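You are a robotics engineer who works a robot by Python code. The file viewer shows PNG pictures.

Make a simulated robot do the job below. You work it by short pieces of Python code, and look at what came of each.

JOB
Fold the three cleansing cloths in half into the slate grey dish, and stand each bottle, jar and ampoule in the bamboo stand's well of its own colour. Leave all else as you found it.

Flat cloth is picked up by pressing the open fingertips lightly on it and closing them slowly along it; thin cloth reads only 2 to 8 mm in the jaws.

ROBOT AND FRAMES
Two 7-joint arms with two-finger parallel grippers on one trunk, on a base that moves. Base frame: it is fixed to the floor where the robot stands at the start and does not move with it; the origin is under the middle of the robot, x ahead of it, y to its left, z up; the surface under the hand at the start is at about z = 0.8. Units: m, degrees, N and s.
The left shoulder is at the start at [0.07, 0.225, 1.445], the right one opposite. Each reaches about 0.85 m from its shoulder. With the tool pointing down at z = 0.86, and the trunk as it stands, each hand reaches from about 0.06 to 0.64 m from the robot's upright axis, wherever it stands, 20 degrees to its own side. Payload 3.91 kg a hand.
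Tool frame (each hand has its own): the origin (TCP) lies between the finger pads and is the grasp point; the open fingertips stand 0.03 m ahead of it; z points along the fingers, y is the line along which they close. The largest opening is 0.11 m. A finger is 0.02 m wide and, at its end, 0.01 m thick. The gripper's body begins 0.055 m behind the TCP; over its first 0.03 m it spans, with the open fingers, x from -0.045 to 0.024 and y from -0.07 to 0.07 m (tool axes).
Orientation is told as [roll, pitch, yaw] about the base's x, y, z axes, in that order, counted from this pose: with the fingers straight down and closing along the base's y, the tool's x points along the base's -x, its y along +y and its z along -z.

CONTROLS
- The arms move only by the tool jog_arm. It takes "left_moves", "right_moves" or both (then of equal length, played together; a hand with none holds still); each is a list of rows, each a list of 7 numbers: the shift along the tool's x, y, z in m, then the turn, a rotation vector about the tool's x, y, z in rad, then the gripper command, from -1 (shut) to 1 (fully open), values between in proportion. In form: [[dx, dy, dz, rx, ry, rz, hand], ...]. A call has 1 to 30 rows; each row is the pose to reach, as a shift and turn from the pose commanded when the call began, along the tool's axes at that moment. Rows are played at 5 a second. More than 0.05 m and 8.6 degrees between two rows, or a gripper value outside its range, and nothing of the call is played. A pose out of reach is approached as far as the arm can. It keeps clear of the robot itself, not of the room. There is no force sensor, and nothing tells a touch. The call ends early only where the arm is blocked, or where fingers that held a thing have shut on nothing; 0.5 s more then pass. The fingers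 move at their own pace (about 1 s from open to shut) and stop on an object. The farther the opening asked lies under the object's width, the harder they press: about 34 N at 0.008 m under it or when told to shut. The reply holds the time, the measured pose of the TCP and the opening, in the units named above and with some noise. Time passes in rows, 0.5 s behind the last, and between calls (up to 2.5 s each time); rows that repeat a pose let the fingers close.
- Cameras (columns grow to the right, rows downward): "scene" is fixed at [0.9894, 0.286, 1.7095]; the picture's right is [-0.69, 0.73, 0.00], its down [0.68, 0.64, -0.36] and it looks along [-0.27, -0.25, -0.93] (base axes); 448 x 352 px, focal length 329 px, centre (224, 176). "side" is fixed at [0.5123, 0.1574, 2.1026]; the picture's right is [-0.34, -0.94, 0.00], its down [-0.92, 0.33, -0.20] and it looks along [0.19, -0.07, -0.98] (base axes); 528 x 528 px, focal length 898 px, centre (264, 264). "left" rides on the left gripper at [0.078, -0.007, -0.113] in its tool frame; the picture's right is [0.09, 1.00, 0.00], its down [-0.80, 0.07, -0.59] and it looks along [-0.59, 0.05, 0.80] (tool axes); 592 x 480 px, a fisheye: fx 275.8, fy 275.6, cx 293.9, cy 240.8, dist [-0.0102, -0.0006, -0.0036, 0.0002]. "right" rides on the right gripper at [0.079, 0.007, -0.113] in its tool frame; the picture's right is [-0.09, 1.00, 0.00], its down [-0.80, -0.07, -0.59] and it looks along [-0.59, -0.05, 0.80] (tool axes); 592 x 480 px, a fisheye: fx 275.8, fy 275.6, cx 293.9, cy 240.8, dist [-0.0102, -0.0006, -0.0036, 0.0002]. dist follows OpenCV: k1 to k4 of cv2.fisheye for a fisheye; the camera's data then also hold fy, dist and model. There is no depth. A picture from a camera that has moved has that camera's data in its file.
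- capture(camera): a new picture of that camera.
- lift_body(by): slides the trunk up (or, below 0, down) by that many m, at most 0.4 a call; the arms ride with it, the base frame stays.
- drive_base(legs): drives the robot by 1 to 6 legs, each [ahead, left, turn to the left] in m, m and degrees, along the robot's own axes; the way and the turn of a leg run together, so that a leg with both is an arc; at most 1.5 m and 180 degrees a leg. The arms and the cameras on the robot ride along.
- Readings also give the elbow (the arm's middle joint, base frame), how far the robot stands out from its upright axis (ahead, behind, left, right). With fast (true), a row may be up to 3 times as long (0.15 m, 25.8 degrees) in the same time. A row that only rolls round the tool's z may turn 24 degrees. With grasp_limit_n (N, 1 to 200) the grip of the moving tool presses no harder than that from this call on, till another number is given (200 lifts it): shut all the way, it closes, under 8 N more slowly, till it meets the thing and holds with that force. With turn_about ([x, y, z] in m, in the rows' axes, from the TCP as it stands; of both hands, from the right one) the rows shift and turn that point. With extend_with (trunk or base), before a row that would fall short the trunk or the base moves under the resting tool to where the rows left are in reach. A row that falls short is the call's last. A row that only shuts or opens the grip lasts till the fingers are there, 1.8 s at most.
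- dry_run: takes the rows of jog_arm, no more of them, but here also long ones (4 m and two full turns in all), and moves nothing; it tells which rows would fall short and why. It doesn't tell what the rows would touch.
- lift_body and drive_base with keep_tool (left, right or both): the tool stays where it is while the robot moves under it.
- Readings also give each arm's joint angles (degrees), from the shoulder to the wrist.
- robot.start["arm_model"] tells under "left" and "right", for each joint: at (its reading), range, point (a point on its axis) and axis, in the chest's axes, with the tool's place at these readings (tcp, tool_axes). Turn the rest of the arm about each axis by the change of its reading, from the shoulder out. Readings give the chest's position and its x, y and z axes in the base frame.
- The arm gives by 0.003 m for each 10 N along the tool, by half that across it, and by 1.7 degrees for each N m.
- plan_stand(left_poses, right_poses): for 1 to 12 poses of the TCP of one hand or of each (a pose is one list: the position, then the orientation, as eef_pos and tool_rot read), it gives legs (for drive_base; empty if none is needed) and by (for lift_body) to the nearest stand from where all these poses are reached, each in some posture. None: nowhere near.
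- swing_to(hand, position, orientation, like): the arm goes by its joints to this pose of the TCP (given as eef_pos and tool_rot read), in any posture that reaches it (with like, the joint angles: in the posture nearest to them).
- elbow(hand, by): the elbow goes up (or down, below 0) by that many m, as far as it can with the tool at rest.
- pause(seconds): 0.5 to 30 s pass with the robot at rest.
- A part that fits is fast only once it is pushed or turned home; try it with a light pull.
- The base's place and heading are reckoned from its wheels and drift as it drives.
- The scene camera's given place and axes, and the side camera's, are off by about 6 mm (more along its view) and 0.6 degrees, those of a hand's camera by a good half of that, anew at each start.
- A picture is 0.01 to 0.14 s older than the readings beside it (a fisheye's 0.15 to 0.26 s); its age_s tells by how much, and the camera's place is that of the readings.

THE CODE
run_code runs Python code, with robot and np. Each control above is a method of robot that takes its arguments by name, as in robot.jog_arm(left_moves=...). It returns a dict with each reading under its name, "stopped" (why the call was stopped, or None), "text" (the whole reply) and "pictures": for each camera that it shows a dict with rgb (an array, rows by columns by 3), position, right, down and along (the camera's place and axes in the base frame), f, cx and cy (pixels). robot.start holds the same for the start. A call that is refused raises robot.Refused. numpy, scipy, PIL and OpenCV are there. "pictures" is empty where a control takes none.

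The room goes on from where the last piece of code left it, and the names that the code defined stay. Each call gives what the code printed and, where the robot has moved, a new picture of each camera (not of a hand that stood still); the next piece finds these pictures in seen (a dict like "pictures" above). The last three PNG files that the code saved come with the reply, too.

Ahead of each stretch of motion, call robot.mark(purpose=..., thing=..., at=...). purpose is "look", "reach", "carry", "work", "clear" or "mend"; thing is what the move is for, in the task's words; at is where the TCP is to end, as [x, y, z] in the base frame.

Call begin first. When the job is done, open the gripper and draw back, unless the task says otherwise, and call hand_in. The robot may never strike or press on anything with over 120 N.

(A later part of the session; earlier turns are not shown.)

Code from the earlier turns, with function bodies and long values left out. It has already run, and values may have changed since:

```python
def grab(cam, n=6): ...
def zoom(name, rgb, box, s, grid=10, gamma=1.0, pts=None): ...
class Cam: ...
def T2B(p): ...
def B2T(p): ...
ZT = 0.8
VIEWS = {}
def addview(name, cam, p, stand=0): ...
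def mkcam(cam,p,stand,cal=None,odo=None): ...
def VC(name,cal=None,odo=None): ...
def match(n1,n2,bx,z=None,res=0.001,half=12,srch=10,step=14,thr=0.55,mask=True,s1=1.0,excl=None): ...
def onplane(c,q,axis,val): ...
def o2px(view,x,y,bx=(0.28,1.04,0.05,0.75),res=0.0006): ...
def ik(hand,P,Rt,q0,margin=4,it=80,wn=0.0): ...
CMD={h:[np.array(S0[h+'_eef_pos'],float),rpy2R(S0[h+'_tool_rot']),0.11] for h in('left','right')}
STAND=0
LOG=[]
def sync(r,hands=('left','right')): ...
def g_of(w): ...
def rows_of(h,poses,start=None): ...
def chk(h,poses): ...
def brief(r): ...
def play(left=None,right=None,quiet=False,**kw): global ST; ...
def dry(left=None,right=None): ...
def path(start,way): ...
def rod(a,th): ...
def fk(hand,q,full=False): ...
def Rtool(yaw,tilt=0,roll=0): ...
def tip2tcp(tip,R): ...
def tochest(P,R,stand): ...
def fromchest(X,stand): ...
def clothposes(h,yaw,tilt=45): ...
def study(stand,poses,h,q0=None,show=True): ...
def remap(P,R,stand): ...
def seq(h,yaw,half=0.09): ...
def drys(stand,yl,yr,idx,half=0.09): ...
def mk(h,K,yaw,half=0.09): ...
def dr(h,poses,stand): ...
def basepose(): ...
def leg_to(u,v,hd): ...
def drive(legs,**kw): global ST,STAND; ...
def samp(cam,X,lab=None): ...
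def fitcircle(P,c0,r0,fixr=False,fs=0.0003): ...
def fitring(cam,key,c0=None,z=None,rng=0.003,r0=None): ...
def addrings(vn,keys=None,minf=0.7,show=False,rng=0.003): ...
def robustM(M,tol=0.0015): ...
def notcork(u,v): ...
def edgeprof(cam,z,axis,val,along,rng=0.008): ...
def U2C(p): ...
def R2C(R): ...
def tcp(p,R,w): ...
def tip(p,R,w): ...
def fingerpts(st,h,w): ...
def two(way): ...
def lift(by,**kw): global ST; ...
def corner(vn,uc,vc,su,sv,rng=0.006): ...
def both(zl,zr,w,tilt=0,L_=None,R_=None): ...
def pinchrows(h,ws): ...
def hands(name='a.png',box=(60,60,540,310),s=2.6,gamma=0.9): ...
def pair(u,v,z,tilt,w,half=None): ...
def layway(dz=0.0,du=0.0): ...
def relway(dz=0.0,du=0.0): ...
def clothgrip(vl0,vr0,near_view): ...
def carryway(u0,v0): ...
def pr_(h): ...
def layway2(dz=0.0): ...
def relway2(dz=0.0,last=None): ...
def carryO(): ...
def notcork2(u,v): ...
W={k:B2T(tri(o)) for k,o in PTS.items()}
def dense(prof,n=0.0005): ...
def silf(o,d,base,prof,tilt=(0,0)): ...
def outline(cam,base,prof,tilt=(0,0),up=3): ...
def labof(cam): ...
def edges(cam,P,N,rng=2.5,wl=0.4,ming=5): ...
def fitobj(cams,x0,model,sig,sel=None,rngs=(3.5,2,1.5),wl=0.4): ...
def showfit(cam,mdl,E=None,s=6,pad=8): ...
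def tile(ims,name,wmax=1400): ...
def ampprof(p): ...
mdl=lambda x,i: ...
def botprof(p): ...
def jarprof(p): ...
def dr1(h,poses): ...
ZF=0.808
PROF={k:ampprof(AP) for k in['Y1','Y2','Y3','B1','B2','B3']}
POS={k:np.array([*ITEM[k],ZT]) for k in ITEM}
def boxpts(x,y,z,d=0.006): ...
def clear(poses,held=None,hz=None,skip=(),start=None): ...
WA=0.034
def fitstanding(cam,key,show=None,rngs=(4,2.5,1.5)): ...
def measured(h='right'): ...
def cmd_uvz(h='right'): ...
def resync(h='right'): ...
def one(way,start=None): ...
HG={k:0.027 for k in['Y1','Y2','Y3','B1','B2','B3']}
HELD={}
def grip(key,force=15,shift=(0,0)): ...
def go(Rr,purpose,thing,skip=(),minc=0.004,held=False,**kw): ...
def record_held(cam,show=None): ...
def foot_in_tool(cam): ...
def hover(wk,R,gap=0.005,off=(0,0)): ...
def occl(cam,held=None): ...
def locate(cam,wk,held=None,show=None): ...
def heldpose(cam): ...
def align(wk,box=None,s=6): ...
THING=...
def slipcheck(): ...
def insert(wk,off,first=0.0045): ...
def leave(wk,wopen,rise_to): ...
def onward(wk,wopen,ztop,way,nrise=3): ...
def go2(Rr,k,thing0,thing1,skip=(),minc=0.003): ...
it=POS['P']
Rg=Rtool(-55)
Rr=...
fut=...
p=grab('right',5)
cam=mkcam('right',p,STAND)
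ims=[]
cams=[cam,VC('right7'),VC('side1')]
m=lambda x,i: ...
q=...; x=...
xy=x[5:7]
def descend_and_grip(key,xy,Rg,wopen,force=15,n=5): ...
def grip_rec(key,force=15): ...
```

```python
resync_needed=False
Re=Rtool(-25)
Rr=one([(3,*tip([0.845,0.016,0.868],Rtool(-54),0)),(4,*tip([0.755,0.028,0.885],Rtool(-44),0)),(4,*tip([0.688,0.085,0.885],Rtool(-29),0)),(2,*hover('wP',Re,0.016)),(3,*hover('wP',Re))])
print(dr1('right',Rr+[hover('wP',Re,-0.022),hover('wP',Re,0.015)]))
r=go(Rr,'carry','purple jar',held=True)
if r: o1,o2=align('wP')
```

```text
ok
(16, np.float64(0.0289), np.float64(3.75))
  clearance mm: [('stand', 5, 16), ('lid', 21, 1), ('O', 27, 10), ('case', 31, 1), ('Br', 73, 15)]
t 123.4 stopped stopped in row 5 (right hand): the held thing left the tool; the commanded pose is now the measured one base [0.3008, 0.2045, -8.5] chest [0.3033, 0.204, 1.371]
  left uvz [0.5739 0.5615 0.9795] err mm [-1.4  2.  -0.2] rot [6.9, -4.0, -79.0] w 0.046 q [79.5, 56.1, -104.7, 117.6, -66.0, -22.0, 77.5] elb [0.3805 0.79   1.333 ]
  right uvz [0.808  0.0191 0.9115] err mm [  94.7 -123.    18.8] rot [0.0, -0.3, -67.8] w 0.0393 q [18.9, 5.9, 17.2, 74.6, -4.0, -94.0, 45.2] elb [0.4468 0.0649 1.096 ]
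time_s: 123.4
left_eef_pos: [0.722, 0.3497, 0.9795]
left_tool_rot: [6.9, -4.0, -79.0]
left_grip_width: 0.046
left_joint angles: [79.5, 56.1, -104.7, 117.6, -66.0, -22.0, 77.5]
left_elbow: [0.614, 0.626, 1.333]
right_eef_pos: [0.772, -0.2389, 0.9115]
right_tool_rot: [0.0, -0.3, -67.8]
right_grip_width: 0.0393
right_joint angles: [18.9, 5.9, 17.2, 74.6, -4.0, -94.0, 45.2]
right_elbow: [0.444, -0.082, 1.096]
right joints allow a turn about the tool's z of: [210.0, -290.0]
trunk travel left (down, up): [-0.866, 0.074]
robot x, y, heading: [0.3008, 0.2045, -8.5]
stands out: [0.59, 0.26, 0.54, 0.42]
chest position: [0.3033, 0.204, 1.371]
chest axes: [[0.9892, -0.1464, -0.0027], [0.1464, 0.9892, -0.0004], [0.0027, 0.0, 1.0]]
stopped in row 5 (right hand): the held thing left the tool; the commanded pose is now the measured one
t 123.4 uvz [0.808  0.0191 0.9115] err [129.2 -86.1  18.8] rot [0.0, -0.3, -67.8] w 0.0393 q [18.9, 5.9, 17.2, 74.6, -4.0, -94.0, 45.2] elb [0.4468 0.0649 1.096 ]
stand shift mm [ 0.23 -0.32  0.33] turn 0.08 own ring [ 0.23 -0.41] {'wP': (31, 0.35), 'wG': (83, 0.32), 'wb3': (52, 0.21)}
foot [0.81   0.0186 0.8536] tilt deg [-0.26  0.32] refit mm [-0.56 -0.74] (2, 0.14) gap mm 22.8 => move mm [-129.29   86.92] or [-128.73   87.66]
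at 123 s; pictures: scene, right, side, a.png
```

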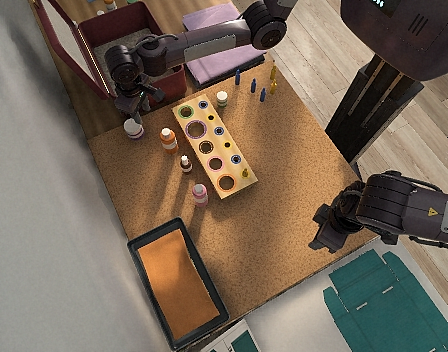

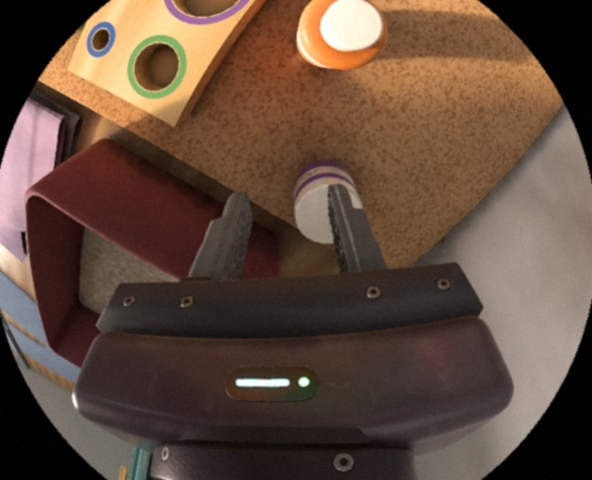

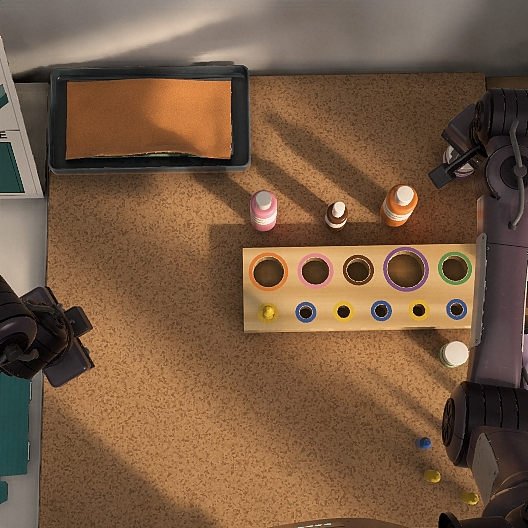

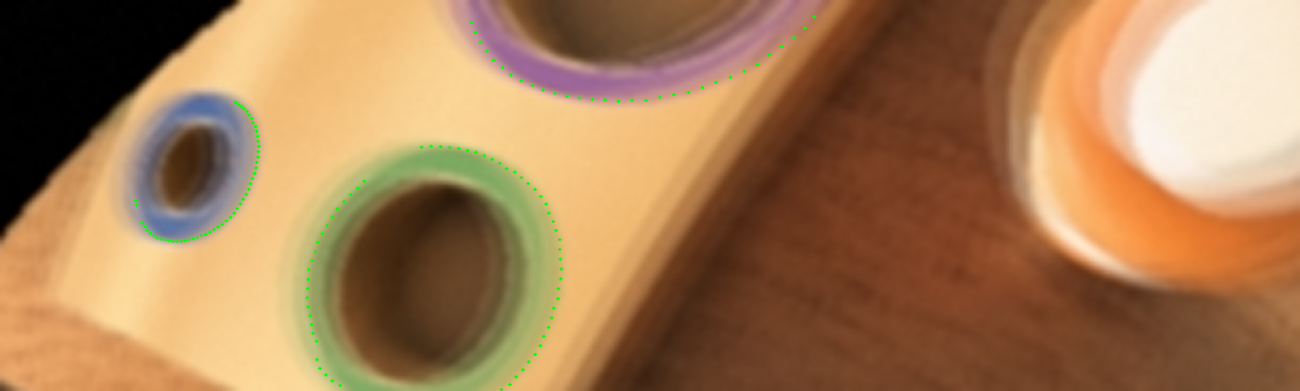

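```python
HELD_old=dict(HELD); HELD.clear()
r=robot.pause(seconds=0.5); ST=r; sync(ST,('right',)); CMD['right'][2]=r['right_grip_width']; brief(r)
p=grab('right',5); cam=mkcam('right',p,STAND); ims=[]; x=fitstanding(cam,'P',ims,rngs=(7,4,2,1.5))
zoom('a.png',p['rgb'],(200,120,420,290),6,gamma=0.7)
zoom('b.png',grab('scene',5)['rgb'],(90,40,190,150),10,gamma=0.6)
tile(ims,'c.png')
for L_ in LOG[-3:]: print(L_['time_s'],L_['right_eef_pos'],L_['right_grip_width'],L_['stopped'])
print(LOG[-2]['text'])
```

```text
t 125.1 stopped None base [0.3007, 0.2045, -8.5] chest [0.3048, 0.2032, 1.3709]
  left uvz [0.5752 0.5613 0.979 ] err mm [-0.2  1.4 -0.7] rot [6.9, -3.9, -79.0] w 0.046 q [79.5, 56.1, -104.7, 117.6, -65.9, -22.0, 77.5] elb [0.3808 0.7891 1.333 ]
  right uvz [0.8094 0.0194 0.9112] err mm [0. 0. 0.] rot [0.1, -0.3, -67.8] w 0.0 q [18.9, 5.8, 17.1, 74.7, -3.9, -94.0, 45.2] elb [0.4468 0.0649 1.096 ]
P [0.8496 0.0149] shift mm [-2.7756  0.1771] (150, 0.11)
119.9 [0.8127, -0.2578, 0.8569] 0.0759 None
122.0 [0.8125, -0.2573, 0.857] 0.0504 None
123.4 [0.772, -0.2389, 0.9115] 0.0393 stopped in row 5 (right hand): the held thing left the tool; the commanded pose is now the measured one
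time_s: 122.0
left_eef_pos: [0.7231, 0.3492, 0.979]
left_tool_rot: [6.9, -3.9, -79.0]
left_grip_width: 0.046
left_joint angles: [79.5, 56.1, -104.7, 117.6, -65.9, -22.0, 77.5]
left_elbow: [0.614, 0.626, 1.333]
right_eef_pos: [0.8125, -0.2573, 0.857]
right_tool_rot: [-0.2, 0.1, -73.3]
right_grip_width: 0.0504
right_joint angles: [30.0, 9.1, 15.0, 49.9, -1.6, -81.1, 49.0]
right_elbow: [0.491, -0.105, 1.125]
right joints allow a turn about the tool's z of: [260.0, -360.0]
trunk travel left (down, up): [-0.866, 0.074]
robot x, y, heading: [0.3008, 0.2045, -8.5]
stands out: [0.64, 0.26, 0.53, 0.43]
chest position: [0.3051, 0.2033, 1.3709]
chest axes: [[0.9892, -0.1464, -0.0041], [0.1464, 0.9892, -0.0002], [0.0041, -0.0004, 1.0]]
at 125 s; pictures: scene, right, side, a.png, b.png, c.png
```

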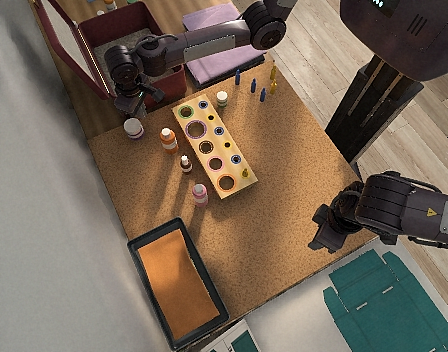

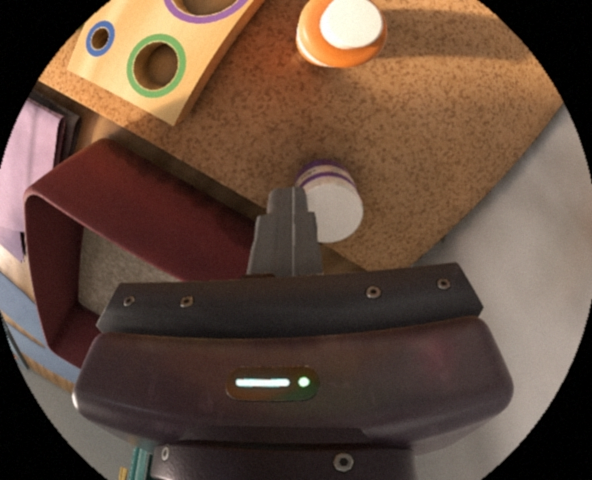

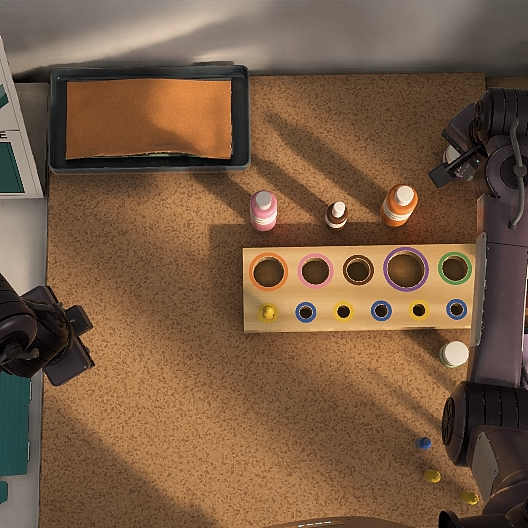

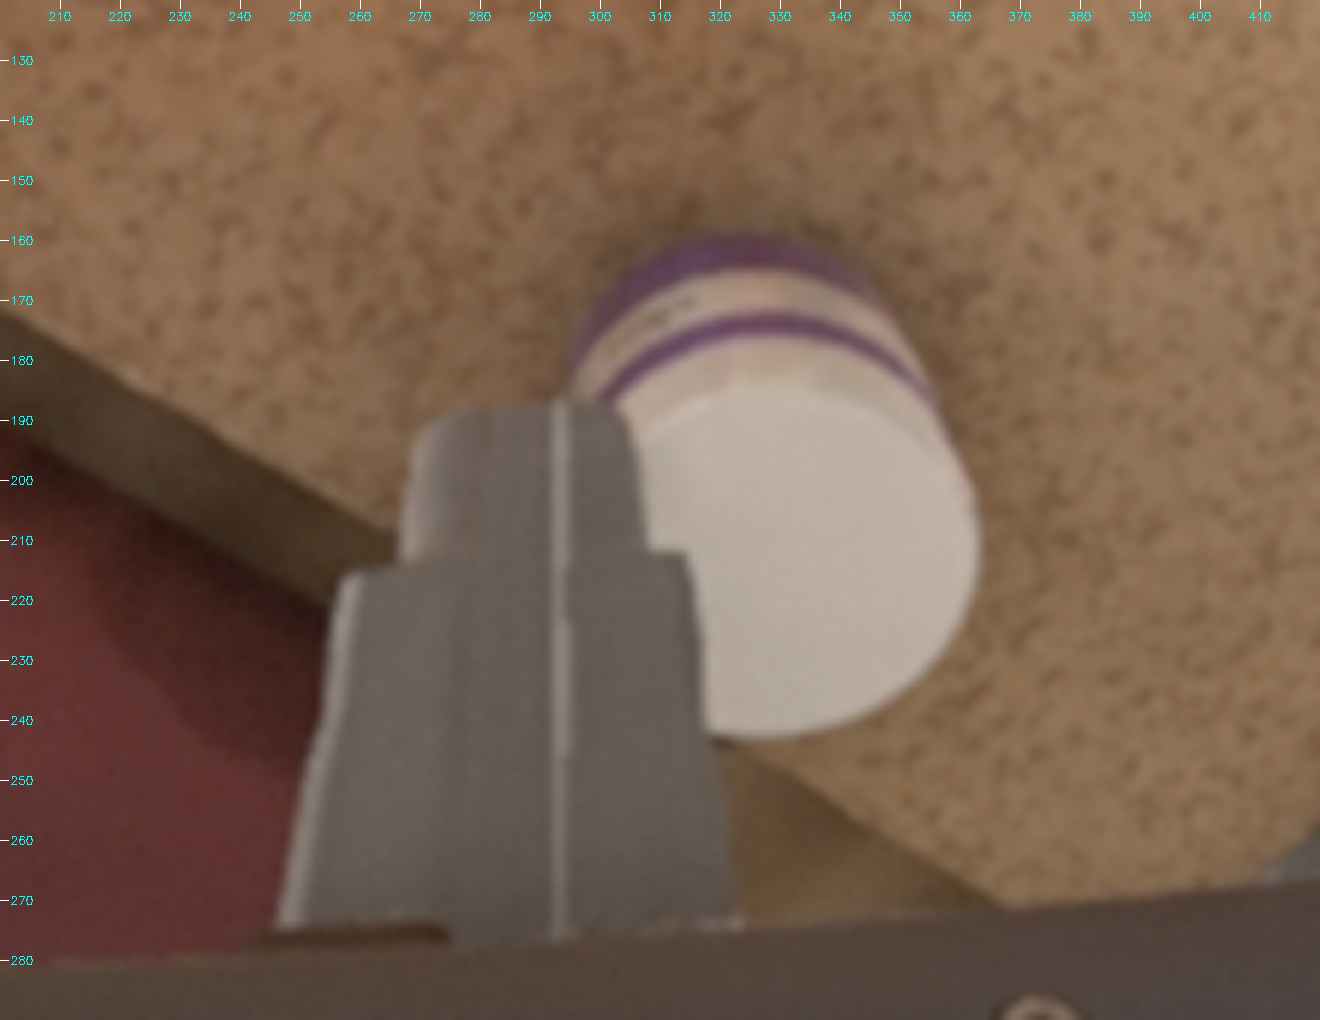

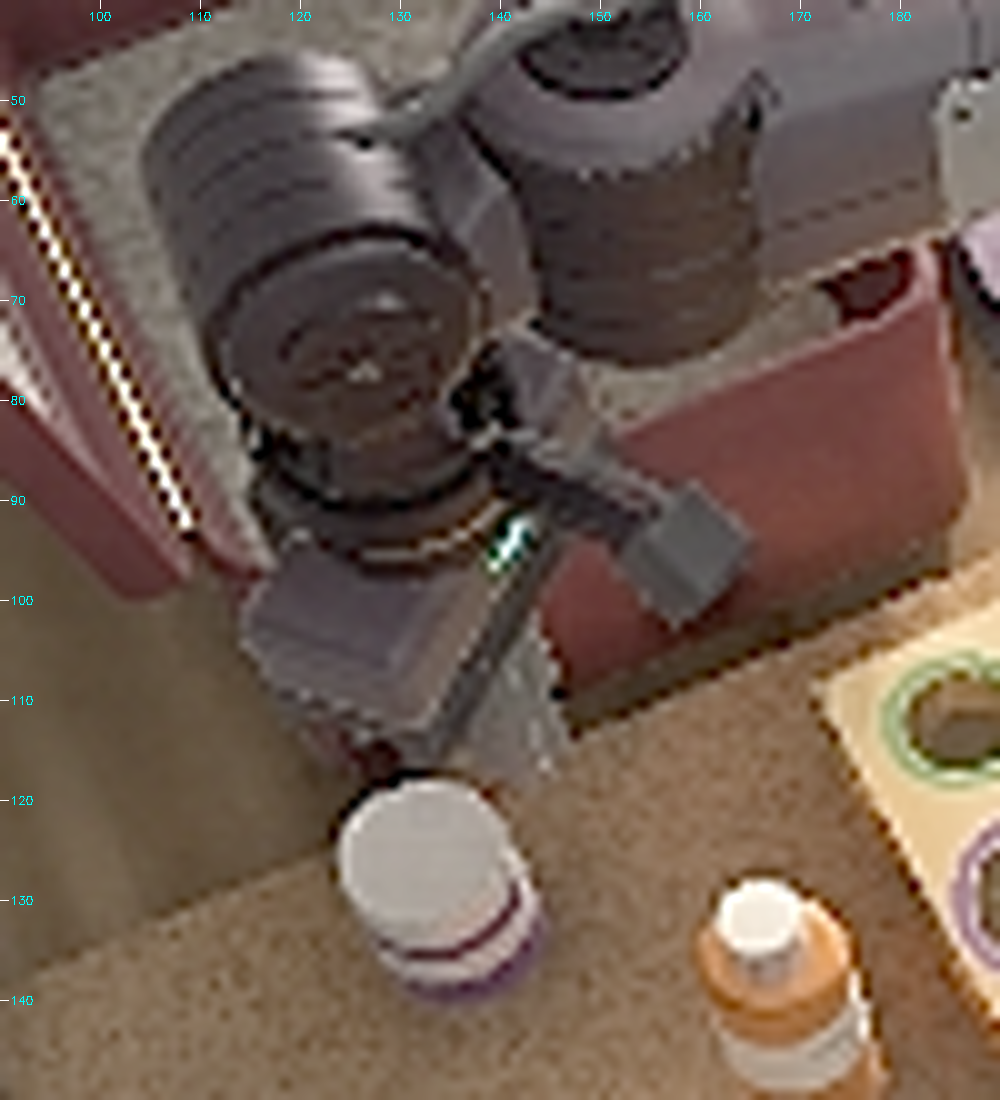

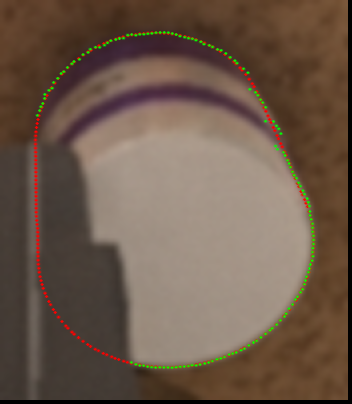

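```python
xy=x.copy(); POS['P'][:2]=xy; HG['P']=0.0255; CMD['right'][2]=0.0
Rg=Rtool(-52)
Rr=one([(2,*tip([0.823,0.018,0.882],Rtool(-50),0.076)),(4,*tip([xy[0],xy[1],0.868],Rg,0.076)),(2,*tip([*xy,0.848],Rg,0.076)),(3,*tip([*xy,ZT+HG['P']],Rg,0.076))])
Rr[0]=(Rr[0][0],Rr[0][1],0.076)
r=go(Rr,'mend','purple jar',grasp_limit_n=200)
if r and not r['stopped']:
    P,R,w=CMD['right']; r=play(right=[(P,R,0.0)]*3,quiet=True)
    HELD.update(key='P',h=measured()[2]-0.03-ZT); print(r['right_grip_width'],HELD,r['time_s'])
    p=grab('right',5); cam=mkcam('right',p,STAND); ims=[]; record_held(cam,ims); foot_in_tool(cam); tile(ims,'a.png')
```

```text
(11, np.float64(0.0108), np.float64(0.5))
  clearance mm: [('P', 12, 10), ('lid', 21, 7), ('case', 26, 11), ('O', 52, 11), ('stand', 75, 1)]
t 127.5 uvz [0.8492 0.0139 0.8543] err [-0.4 -1.  -1. ] rot [-0.3, 0.3, -70.5] w 0.0761 q [29.5, 9.0, 15.1, 50.2, -1.7, -81.1, 46.2] elb [0.4965 0.0585 1.123 ]
0.0501 {'key': 'P', 'h': np.float64(0.024821662332383032)} 129.1
held foot - tool mm [0.2362 0.2987] tilt deg [0.1561 0.1315] (237, 0.19)
foot in tool mm [ 0.1857  0.5614 54.8198]
at 129 s; pictures: scene, right, side, a.png
```

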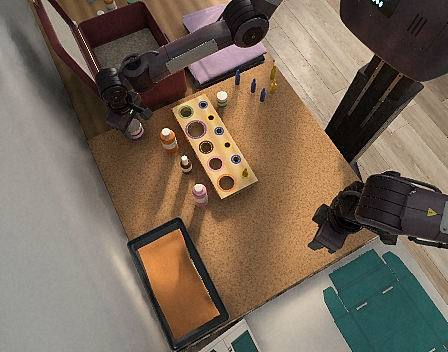

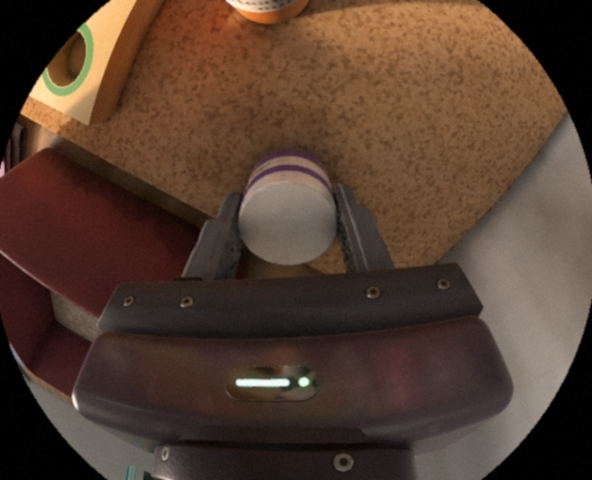

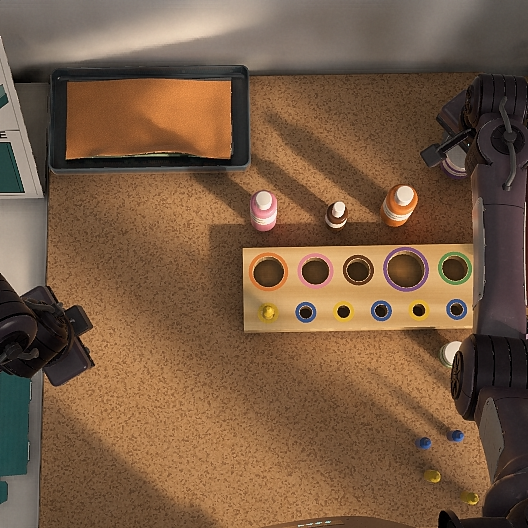

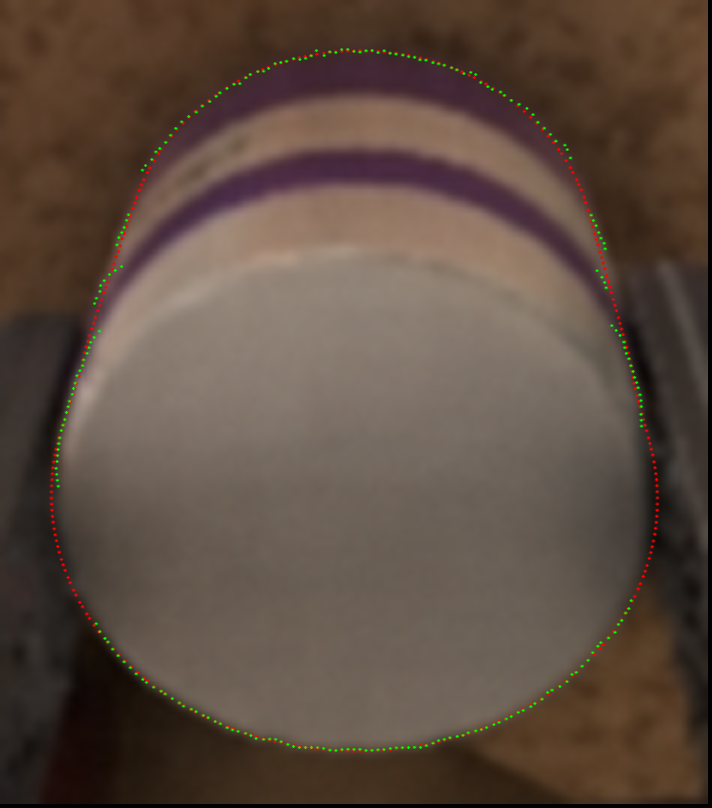

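```python
def heldshift(show=True):
    p=grab('right',4); cam=mkcam('right',p,STAND); b,tl=heldpose(cam); key=HELD['key']
    m=lambda x,i:((b[0]+x[0],b[1]+x[1],b[2]+x[2]),PROF[key],tl)
    x,D,q=fitobj([cam],[0,0,0],m,[.002,.002,.005],rngs=(5,2.5,1.5)); print('held thing shifted mm',(x*1000).round(1),q,'foot z',round(b[2]+x[2],4))
    if show: tile([showfit(cam,(b,PROF[key],tl),D[0][3],s=5,pad=20)],'a.png')
    return x
P,R,w=CMD['right']
robot.mark(purpose='carry',thing='purple jar',at=hover('wP',Re)[0].tolist())
r=play(right=[(P+[0,0,z],R,0.0) for z in(0.003,0.008,0.014,0.02)],quiet=True); print(r['right_grip_width'],measured(),r['stopped'])
x=heldshift()
```

```text
0.0501 [0.8494 0.0143 0.8748] None
held thing shifted mm [-0.1  0.   0.1] (257, 0.19) foot z 0.8202
at 131 s; pictures: scene, right, side, a.png
```

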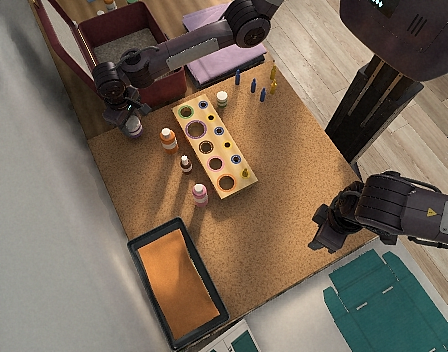

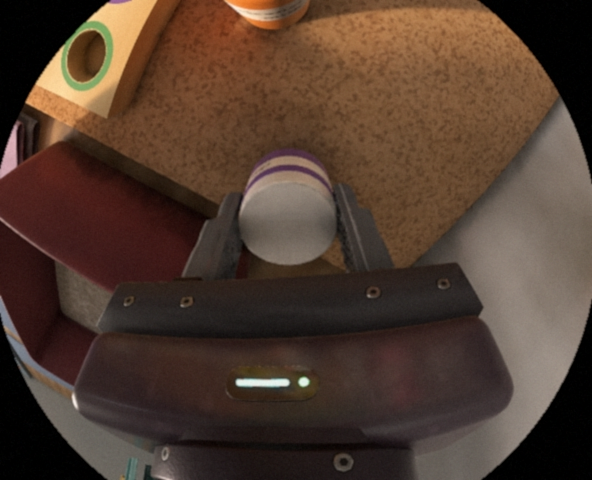

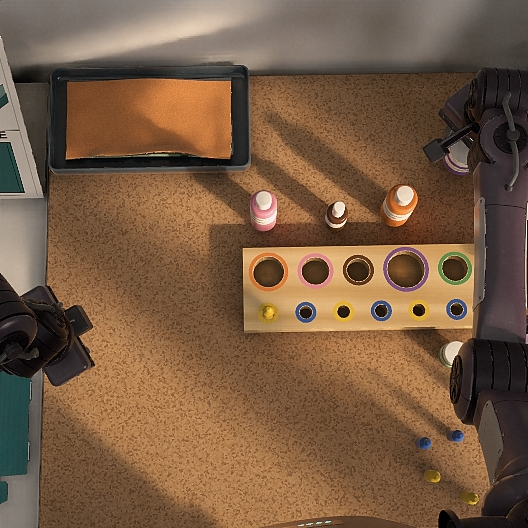

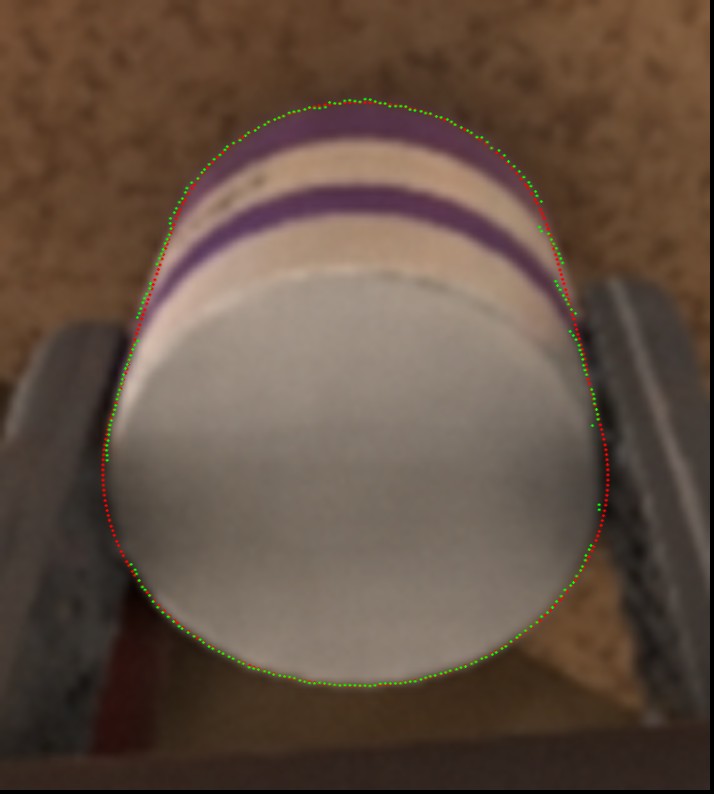

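```python
Rr=one([(3,*tip([0.825,0.018,0.863],Rtool(-50),0)),(4,*tip([0.755,0.030,0.874],Rtool(-42),0)),(5,*tip([0.688,0.085,0.874],Rtool(-29),0)),(2,*hover('wP',Re,0.013)),(3,*hover('wP',Re))])
r=go(Rr,'carry','purple jar',held=True)
if r and not r['stopped']: heldshift(False); o1,o2=align('wP')
```

```text
(17, np.float64(0.0201), np.float64(2.6))
  clearance mm: [('stand', 5, 17), ('lid', 22, 1), ('O', 22, 10), ('case', 44, 1), ('Br', 72, 17)]
t 134.2 uvz [0.6795 0.1051 0.89  ] err [-0.9 -0.1 -0.3] rot [-0.1, 0.2, -43.6] w 0.0501 q [-5.5, -1.9, 9.1, 100.6, -10.7, -95.0, 36.6] elb [0.3174 0.0854 1.071 ]
held thing shifted mm [-0.4  0.2  0.3] (261, 0.19) foot z 0.8356
stand shift mm [ 0.49  0.41 -1.69] turn 0.03 own ring [0.45 0.43] {'wPk': (90, 0.07), 'wBr': (90, 0.15), 'wP': (45, 0.07), 'wG': (30, 0.32), 'wy2': (90, 0.07), 'wy3': (90, 0.07), 'wb2': (90, 0.12), 'wb3': (90, 0.08)}
foot [0.6797 0.1058 0.8353] tilt deg [ 0.26 -0.07] refit mm [-0.3   0.26] (88, 0.19) gap mm 6.5 => move mm [1.2  0.44] or [1.49 0.19]
at 134 s; pictures: scene, right, side, a.png
```

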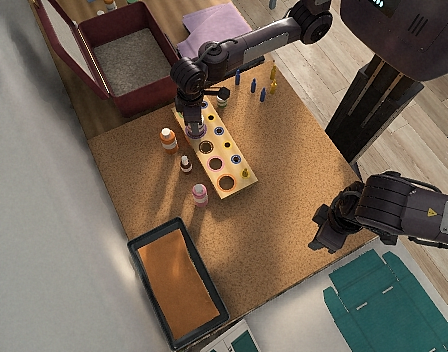

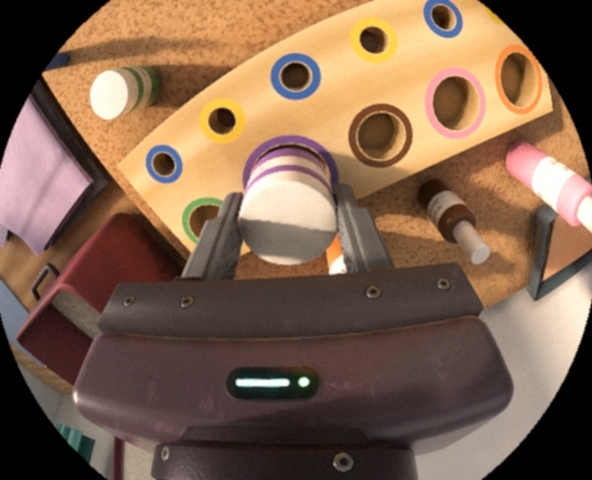

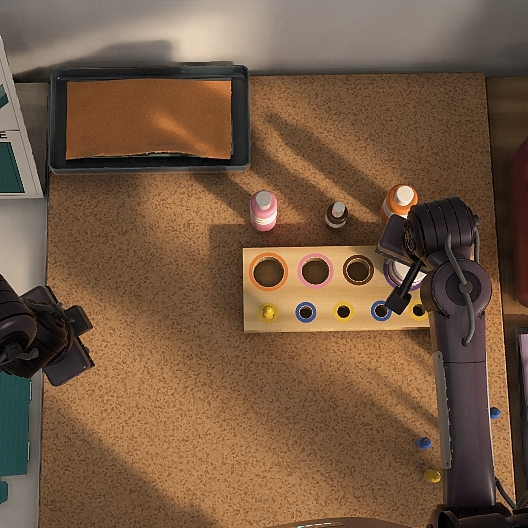

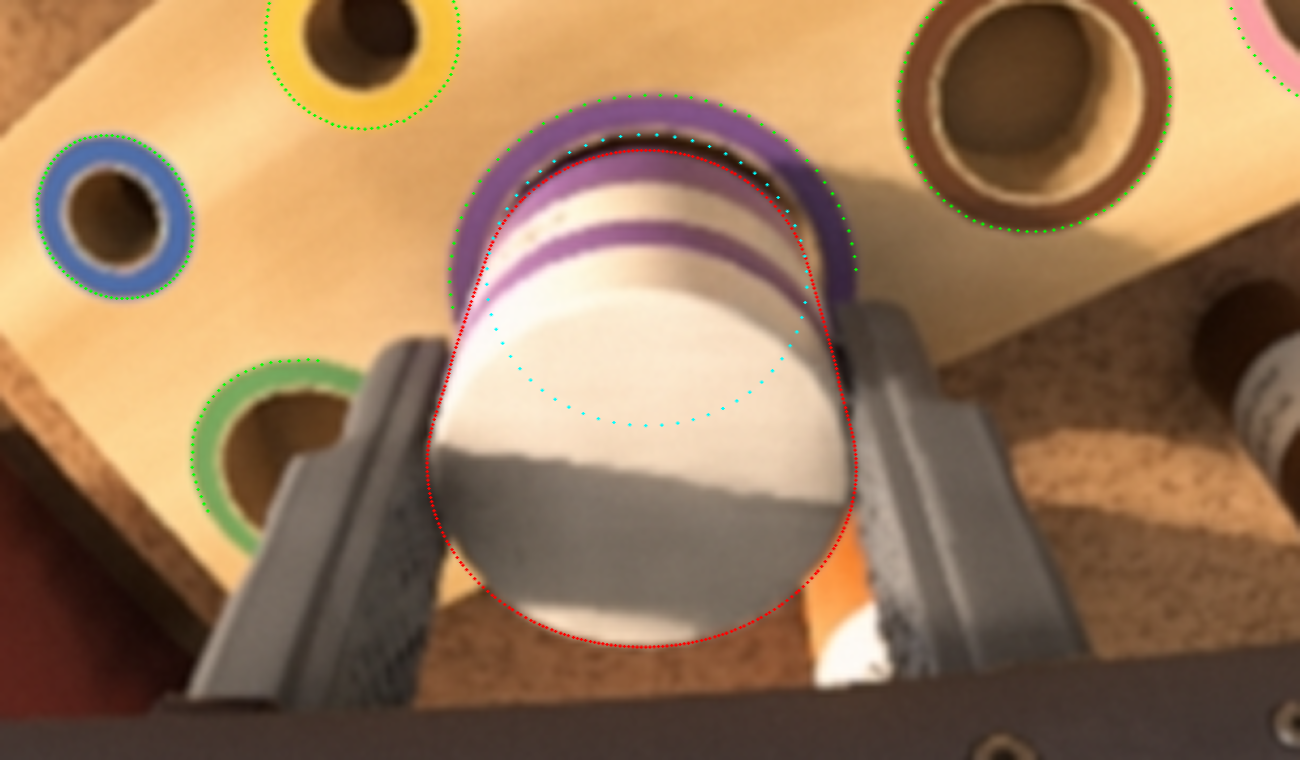

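```python
HELD['gap']=0.0054
ok=insert('wP',(0.00095,0.0005))
x=heldshift()
```

```text
entered: off aim mm [ 0.5 -0.2  0.3] None
down: off aim mm [ 0.5 -0.5  0.4] None tips z 0.8335 w 0.0501
held thing shifted mm [-0.6  0.5  0.6] (231, 0.31) foot z 0.8093
at 137 s; pictures: scene, right, side, a.png
```

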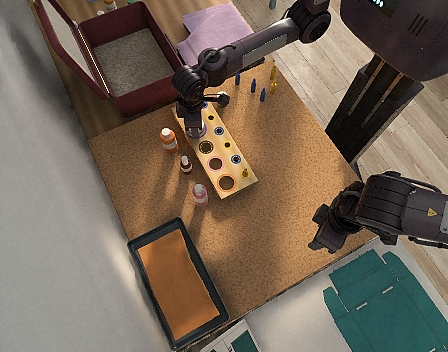

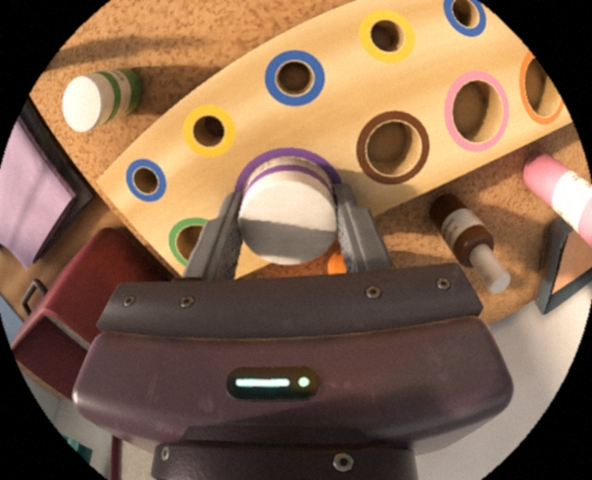

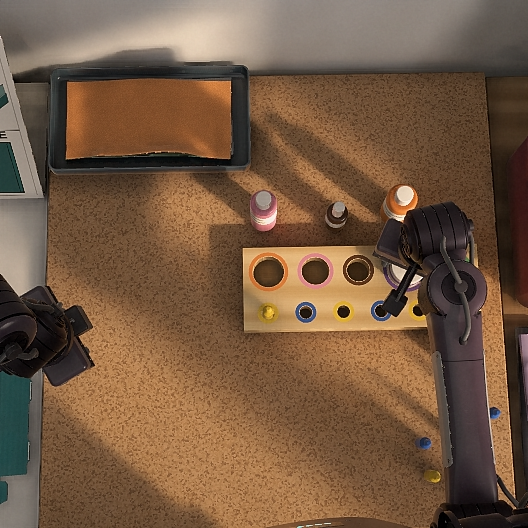

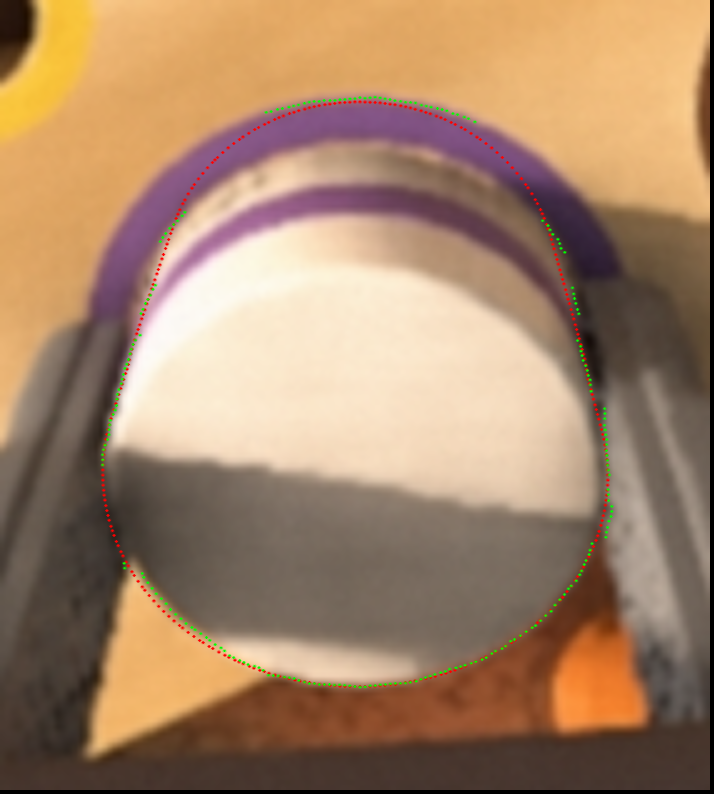

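```python
def table_dz(cam_view,bx,ref='side1'):
    "apparent height of the table under this view, from the scale of the cork's speckle"
    M=robustM(match(cam_view,ref,bx,step=7,half=9,srch=6,thr=0.7,excl=notcork3),0.001); raw=M['raw']
    if len(raw)<25: return None
    o=B2T(VC(cam_view).t); d=raw[:,:2]-o[:2]; n=len(raw)
    Am=np.zeros((2*n,4)); Am[:n,0]=1; Am[n:,1]=1; Am[:n,2]=d[:,0]; Am[n:,2]=d[:,1]; Am[:n,3]=-d[:,1]; Am[n:,3]=d[:,0]
    co=np.linalg.lstsq(Am,np.r_[raw[:,2],raw[:,3]],rcond=None)[0]; return -co[2]*(o[2]-ZT),n,co[:2]
def notcork3(u,v): return notcork(u,v)
p=grab('right',5); addview('tmp','right',p,STAND); cam=VC('tmp'); ims=[]
cams=[cam,VC('right6'),VC('right2'),VC('right0')]
m=lambda x,i:((x[5+2*i],x[6+2*i],ZT),jarprof(x[:5]),(0,0))
x,D,q=fitobj(cams,[.0174,.0018,.030,.0169,.046]+list(POS['G'][:2])*4,m,[.0005,.0003,.003,.001,.002]+[.002]*8,rngs=(3,2,1.5)); print(x*1000,q); del VIEWS['tmp']
PROF['G']=jarprof(x[:5]); POS['G'][:2]=(x[5:7]+POS['G'][:2])/2
resync(); it=POS['G']; Rg=Rtool(-20); HG['G']=0.0258; WG=0.056
Rr=onward('wP',0.068,0.873,[(4,*tip([0.585,0.057,0.875],Rtool(-21),WG)),(3,*tip([it[0],it[1],0.855],Rg,WG)),(4,*tip([it[0],it[1],ZT+HG['G']],Rg,WG))])
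fut=[tip([it[0],it[1],0.87],Rg,.035),tip([0.68,0.035,0.873],Rg,.035),tip([0.68,0.035,0.833],Rg,.035),tip([0.68,0.035,0.873],Rg,.035)]
print(dr1('right',Rr+fut))
r=go2(Rr,4,'purple jar','green jar')
if r and not r['stopped']: r=grip_rec('G',200)
```

```text
[ 17.5936   1.9574  31.3149  16.8914  45.1994 558.7225  42.7176 559.212   43.428  557.7319  42.8526 558.7519  43.9646] (582, 0.17)
ok
(15, np.float64(0.036), np.float64(1.03))
  clearance mm: [('stand', 6, 1), ('P', 8, 1), ('G', 10, 14), ('O', 33, 1), ('towels', 40, 14)]
t 142.1 uvz [0.5589 0.0429 0.8547] err [ 0.9 -0.2 -0.9] rot [-0.2, -0.1, -38.6] w 0.0564 q [-27.1, -8.9, 17.2, 113.3, -0.7, -84.8, 11.6] elb [0.2038 0.0997 1.097 ]
gripped G width 0.0331 tips above its foot 0.0253 stopped None
held foot - tool mm [-0.6556  1.3289] tilt deg [-0.7254  0.3178] (187, 0.22)
foot in tool mm [ 1.1637  0.835  55.323 ]
at 144 s; pictures: scene, right, side, a.png
```

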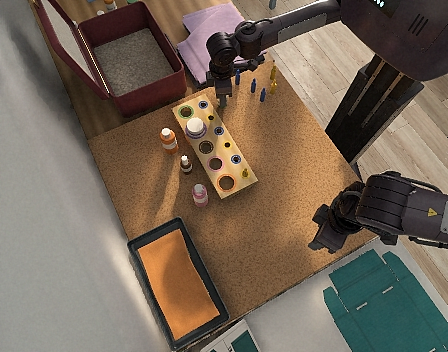

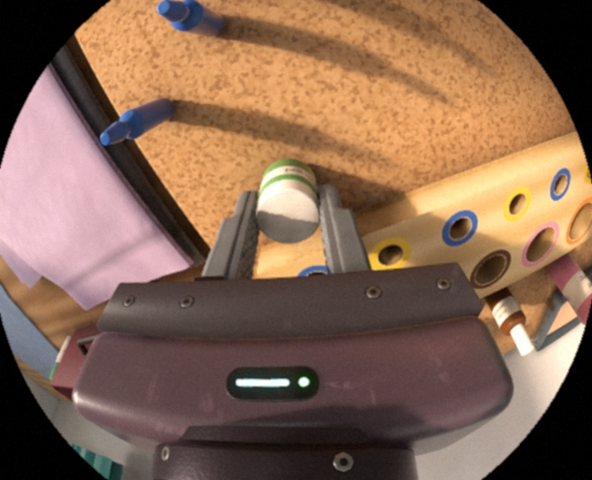

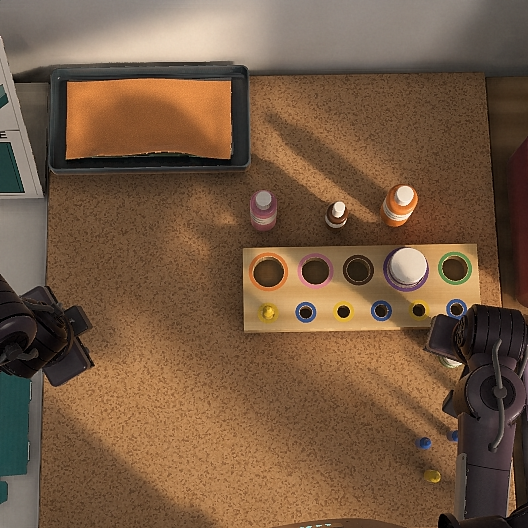

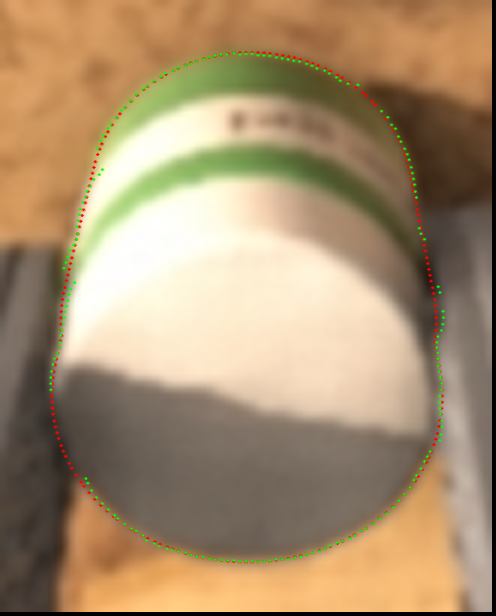

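```python
SIDE2=grab('side',6)
def rec2(show=True):
    p=grab('right',5); addview('tmp','right',p,STAND); cam=VC('tmp'); o=B2T(cam.t)
    t=table_dz('tmp',(o[0]-0.10,o[0]+0.14,max(o[1]-0.16,-0.06),o[1]+0.16)); del VIEWS['tmp']; print('table dz',t)
    dz=-0.001 if t is None else float(np.clip(t[0],-0.0025,0.001))
    key=HELD['key']; POS[key][2]=ZT+dz; ims=[]; record_held(cam,ims); foot_in_tool(cam); HELD['dz']=dz; HELD['xt']=HELD['xt']+[0,0,dz]
    if show: tile(ims,'a.png')
    return cam
cam=rec2()
for k in['B3','B2']: fitstanding(cam,k)
Rr=one([(4,*tip([0.562,0.043,0.866],Rg,0)),(4,*tip([0.645,0.037,0.875],Rg,0)),(2,*hover('wG',Rg,0.014)),(3,*hover('wG',Rg))])
r=go(Rr,'carry','green jar',held=True)
if r and not r['stopped']: heldshift(False); o1,o2=align('wG')
```

```text
table dz (np.float64(-0.0004796918272245855), 216, array([-0.0003, -0.0008]))
held foot - tool mm [-0.5145  1.213 ] tilt deg [-0.4917  0.2712] (182, 0.19)
foot in tool mm [ 0.9924  0.7722 55.8027]
B3 [ 0.4745 -0.004 ] shift mm [0.2336 0.6152] (158, 0.44)
B2 [0.4443 0.0481] shift mm [0.2371 0.1547] (107, 0.31)
(13, np.float64(0.0269), np.float64(0.0))
  clearance mm: [('stand', 5, 13), ('P', 16, 13), ('towels', 50, 1), ('O', 56, 13), ('B3', 59, 1)]
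t 146.8 uvz [0.683  0.0335 0.8902] err [ 1.4  0.1 -0.6] rot [0.1, -0.1, -38.4] w 0.0331 q [-4.6, -1.7, 17.8, 100.0, 0.2, -94.7, 11.9] elb [0.3218 0.0817 1.07  ]
held thing shifted mm [-1.1  0.6  2.2] (188, 0.24) foot z 0.8367
stand shift mm [ 1.9   0.98 -1.6 ] turn 0.05 own ring [1.72 1.27] {'wP': (52, 0.07), 'wG': (47, 0.26), 'wy3': (90, 0.12), 'wb2': (90, 0.14), 'wb3': (90, 0.27)}
foot [0.6826 0.0347 0.8346] tilt deg [-0.52  0.32] refit mm [-0.44  0.33] (71, 0.19) gap mm 5.7 => move mm [0.23 0.78] or [0.67 0.45]
at 147 s; pictures: scene, right, side, a.png
```

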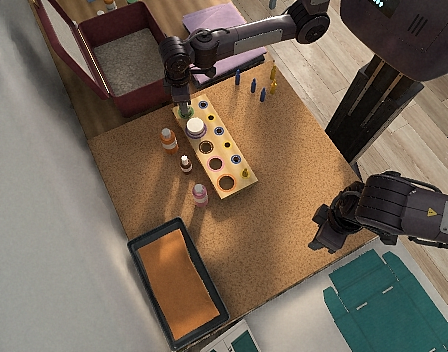

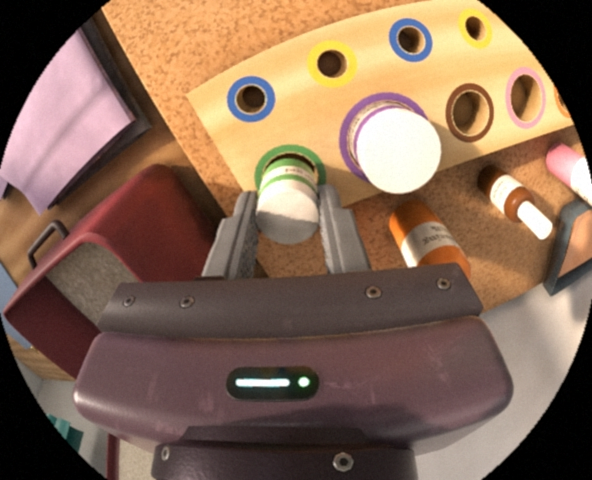

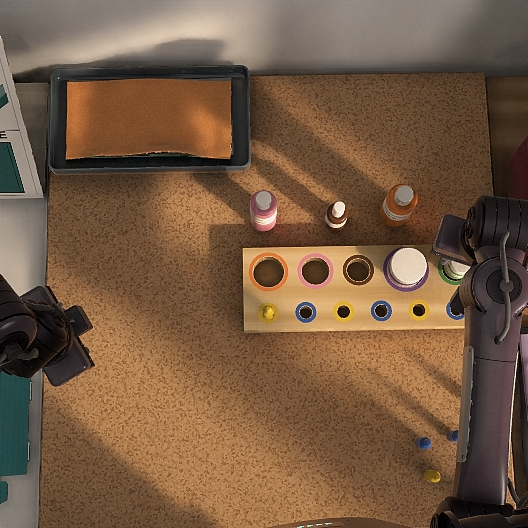

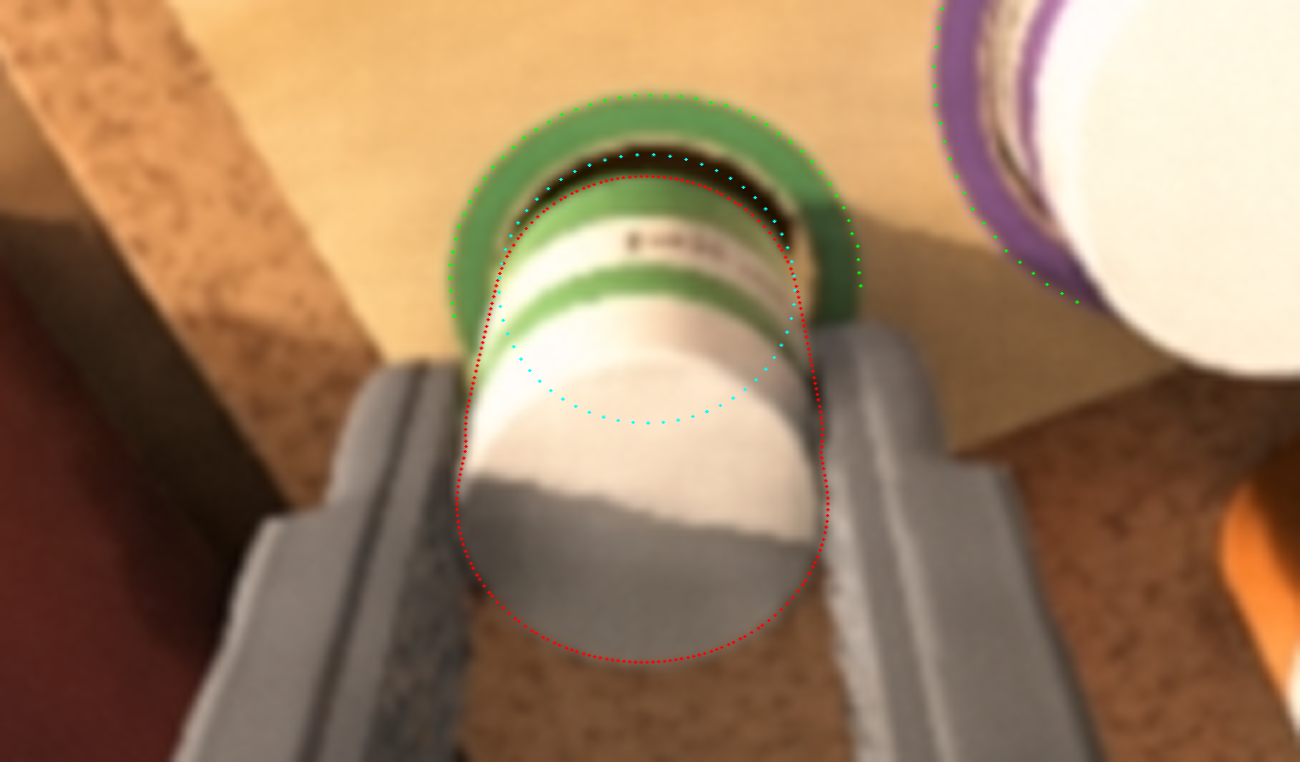

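```python
HELD['gap']=0.0054
ok=insert('wG',(0.0002,0.0009))
x=heldshift()
```

```text
entered: off aim mm [-0.5  0.1  0.4] None
down: off aim mm [-1.4 -0.5  0.2] None tips z 0.8335 w 0.0331
held thing shifted mm [-1.4  0.7  2.2] (164, 0.42) foot z 0.8097
at 150 s; pictures: scene, right, side, a.png
```

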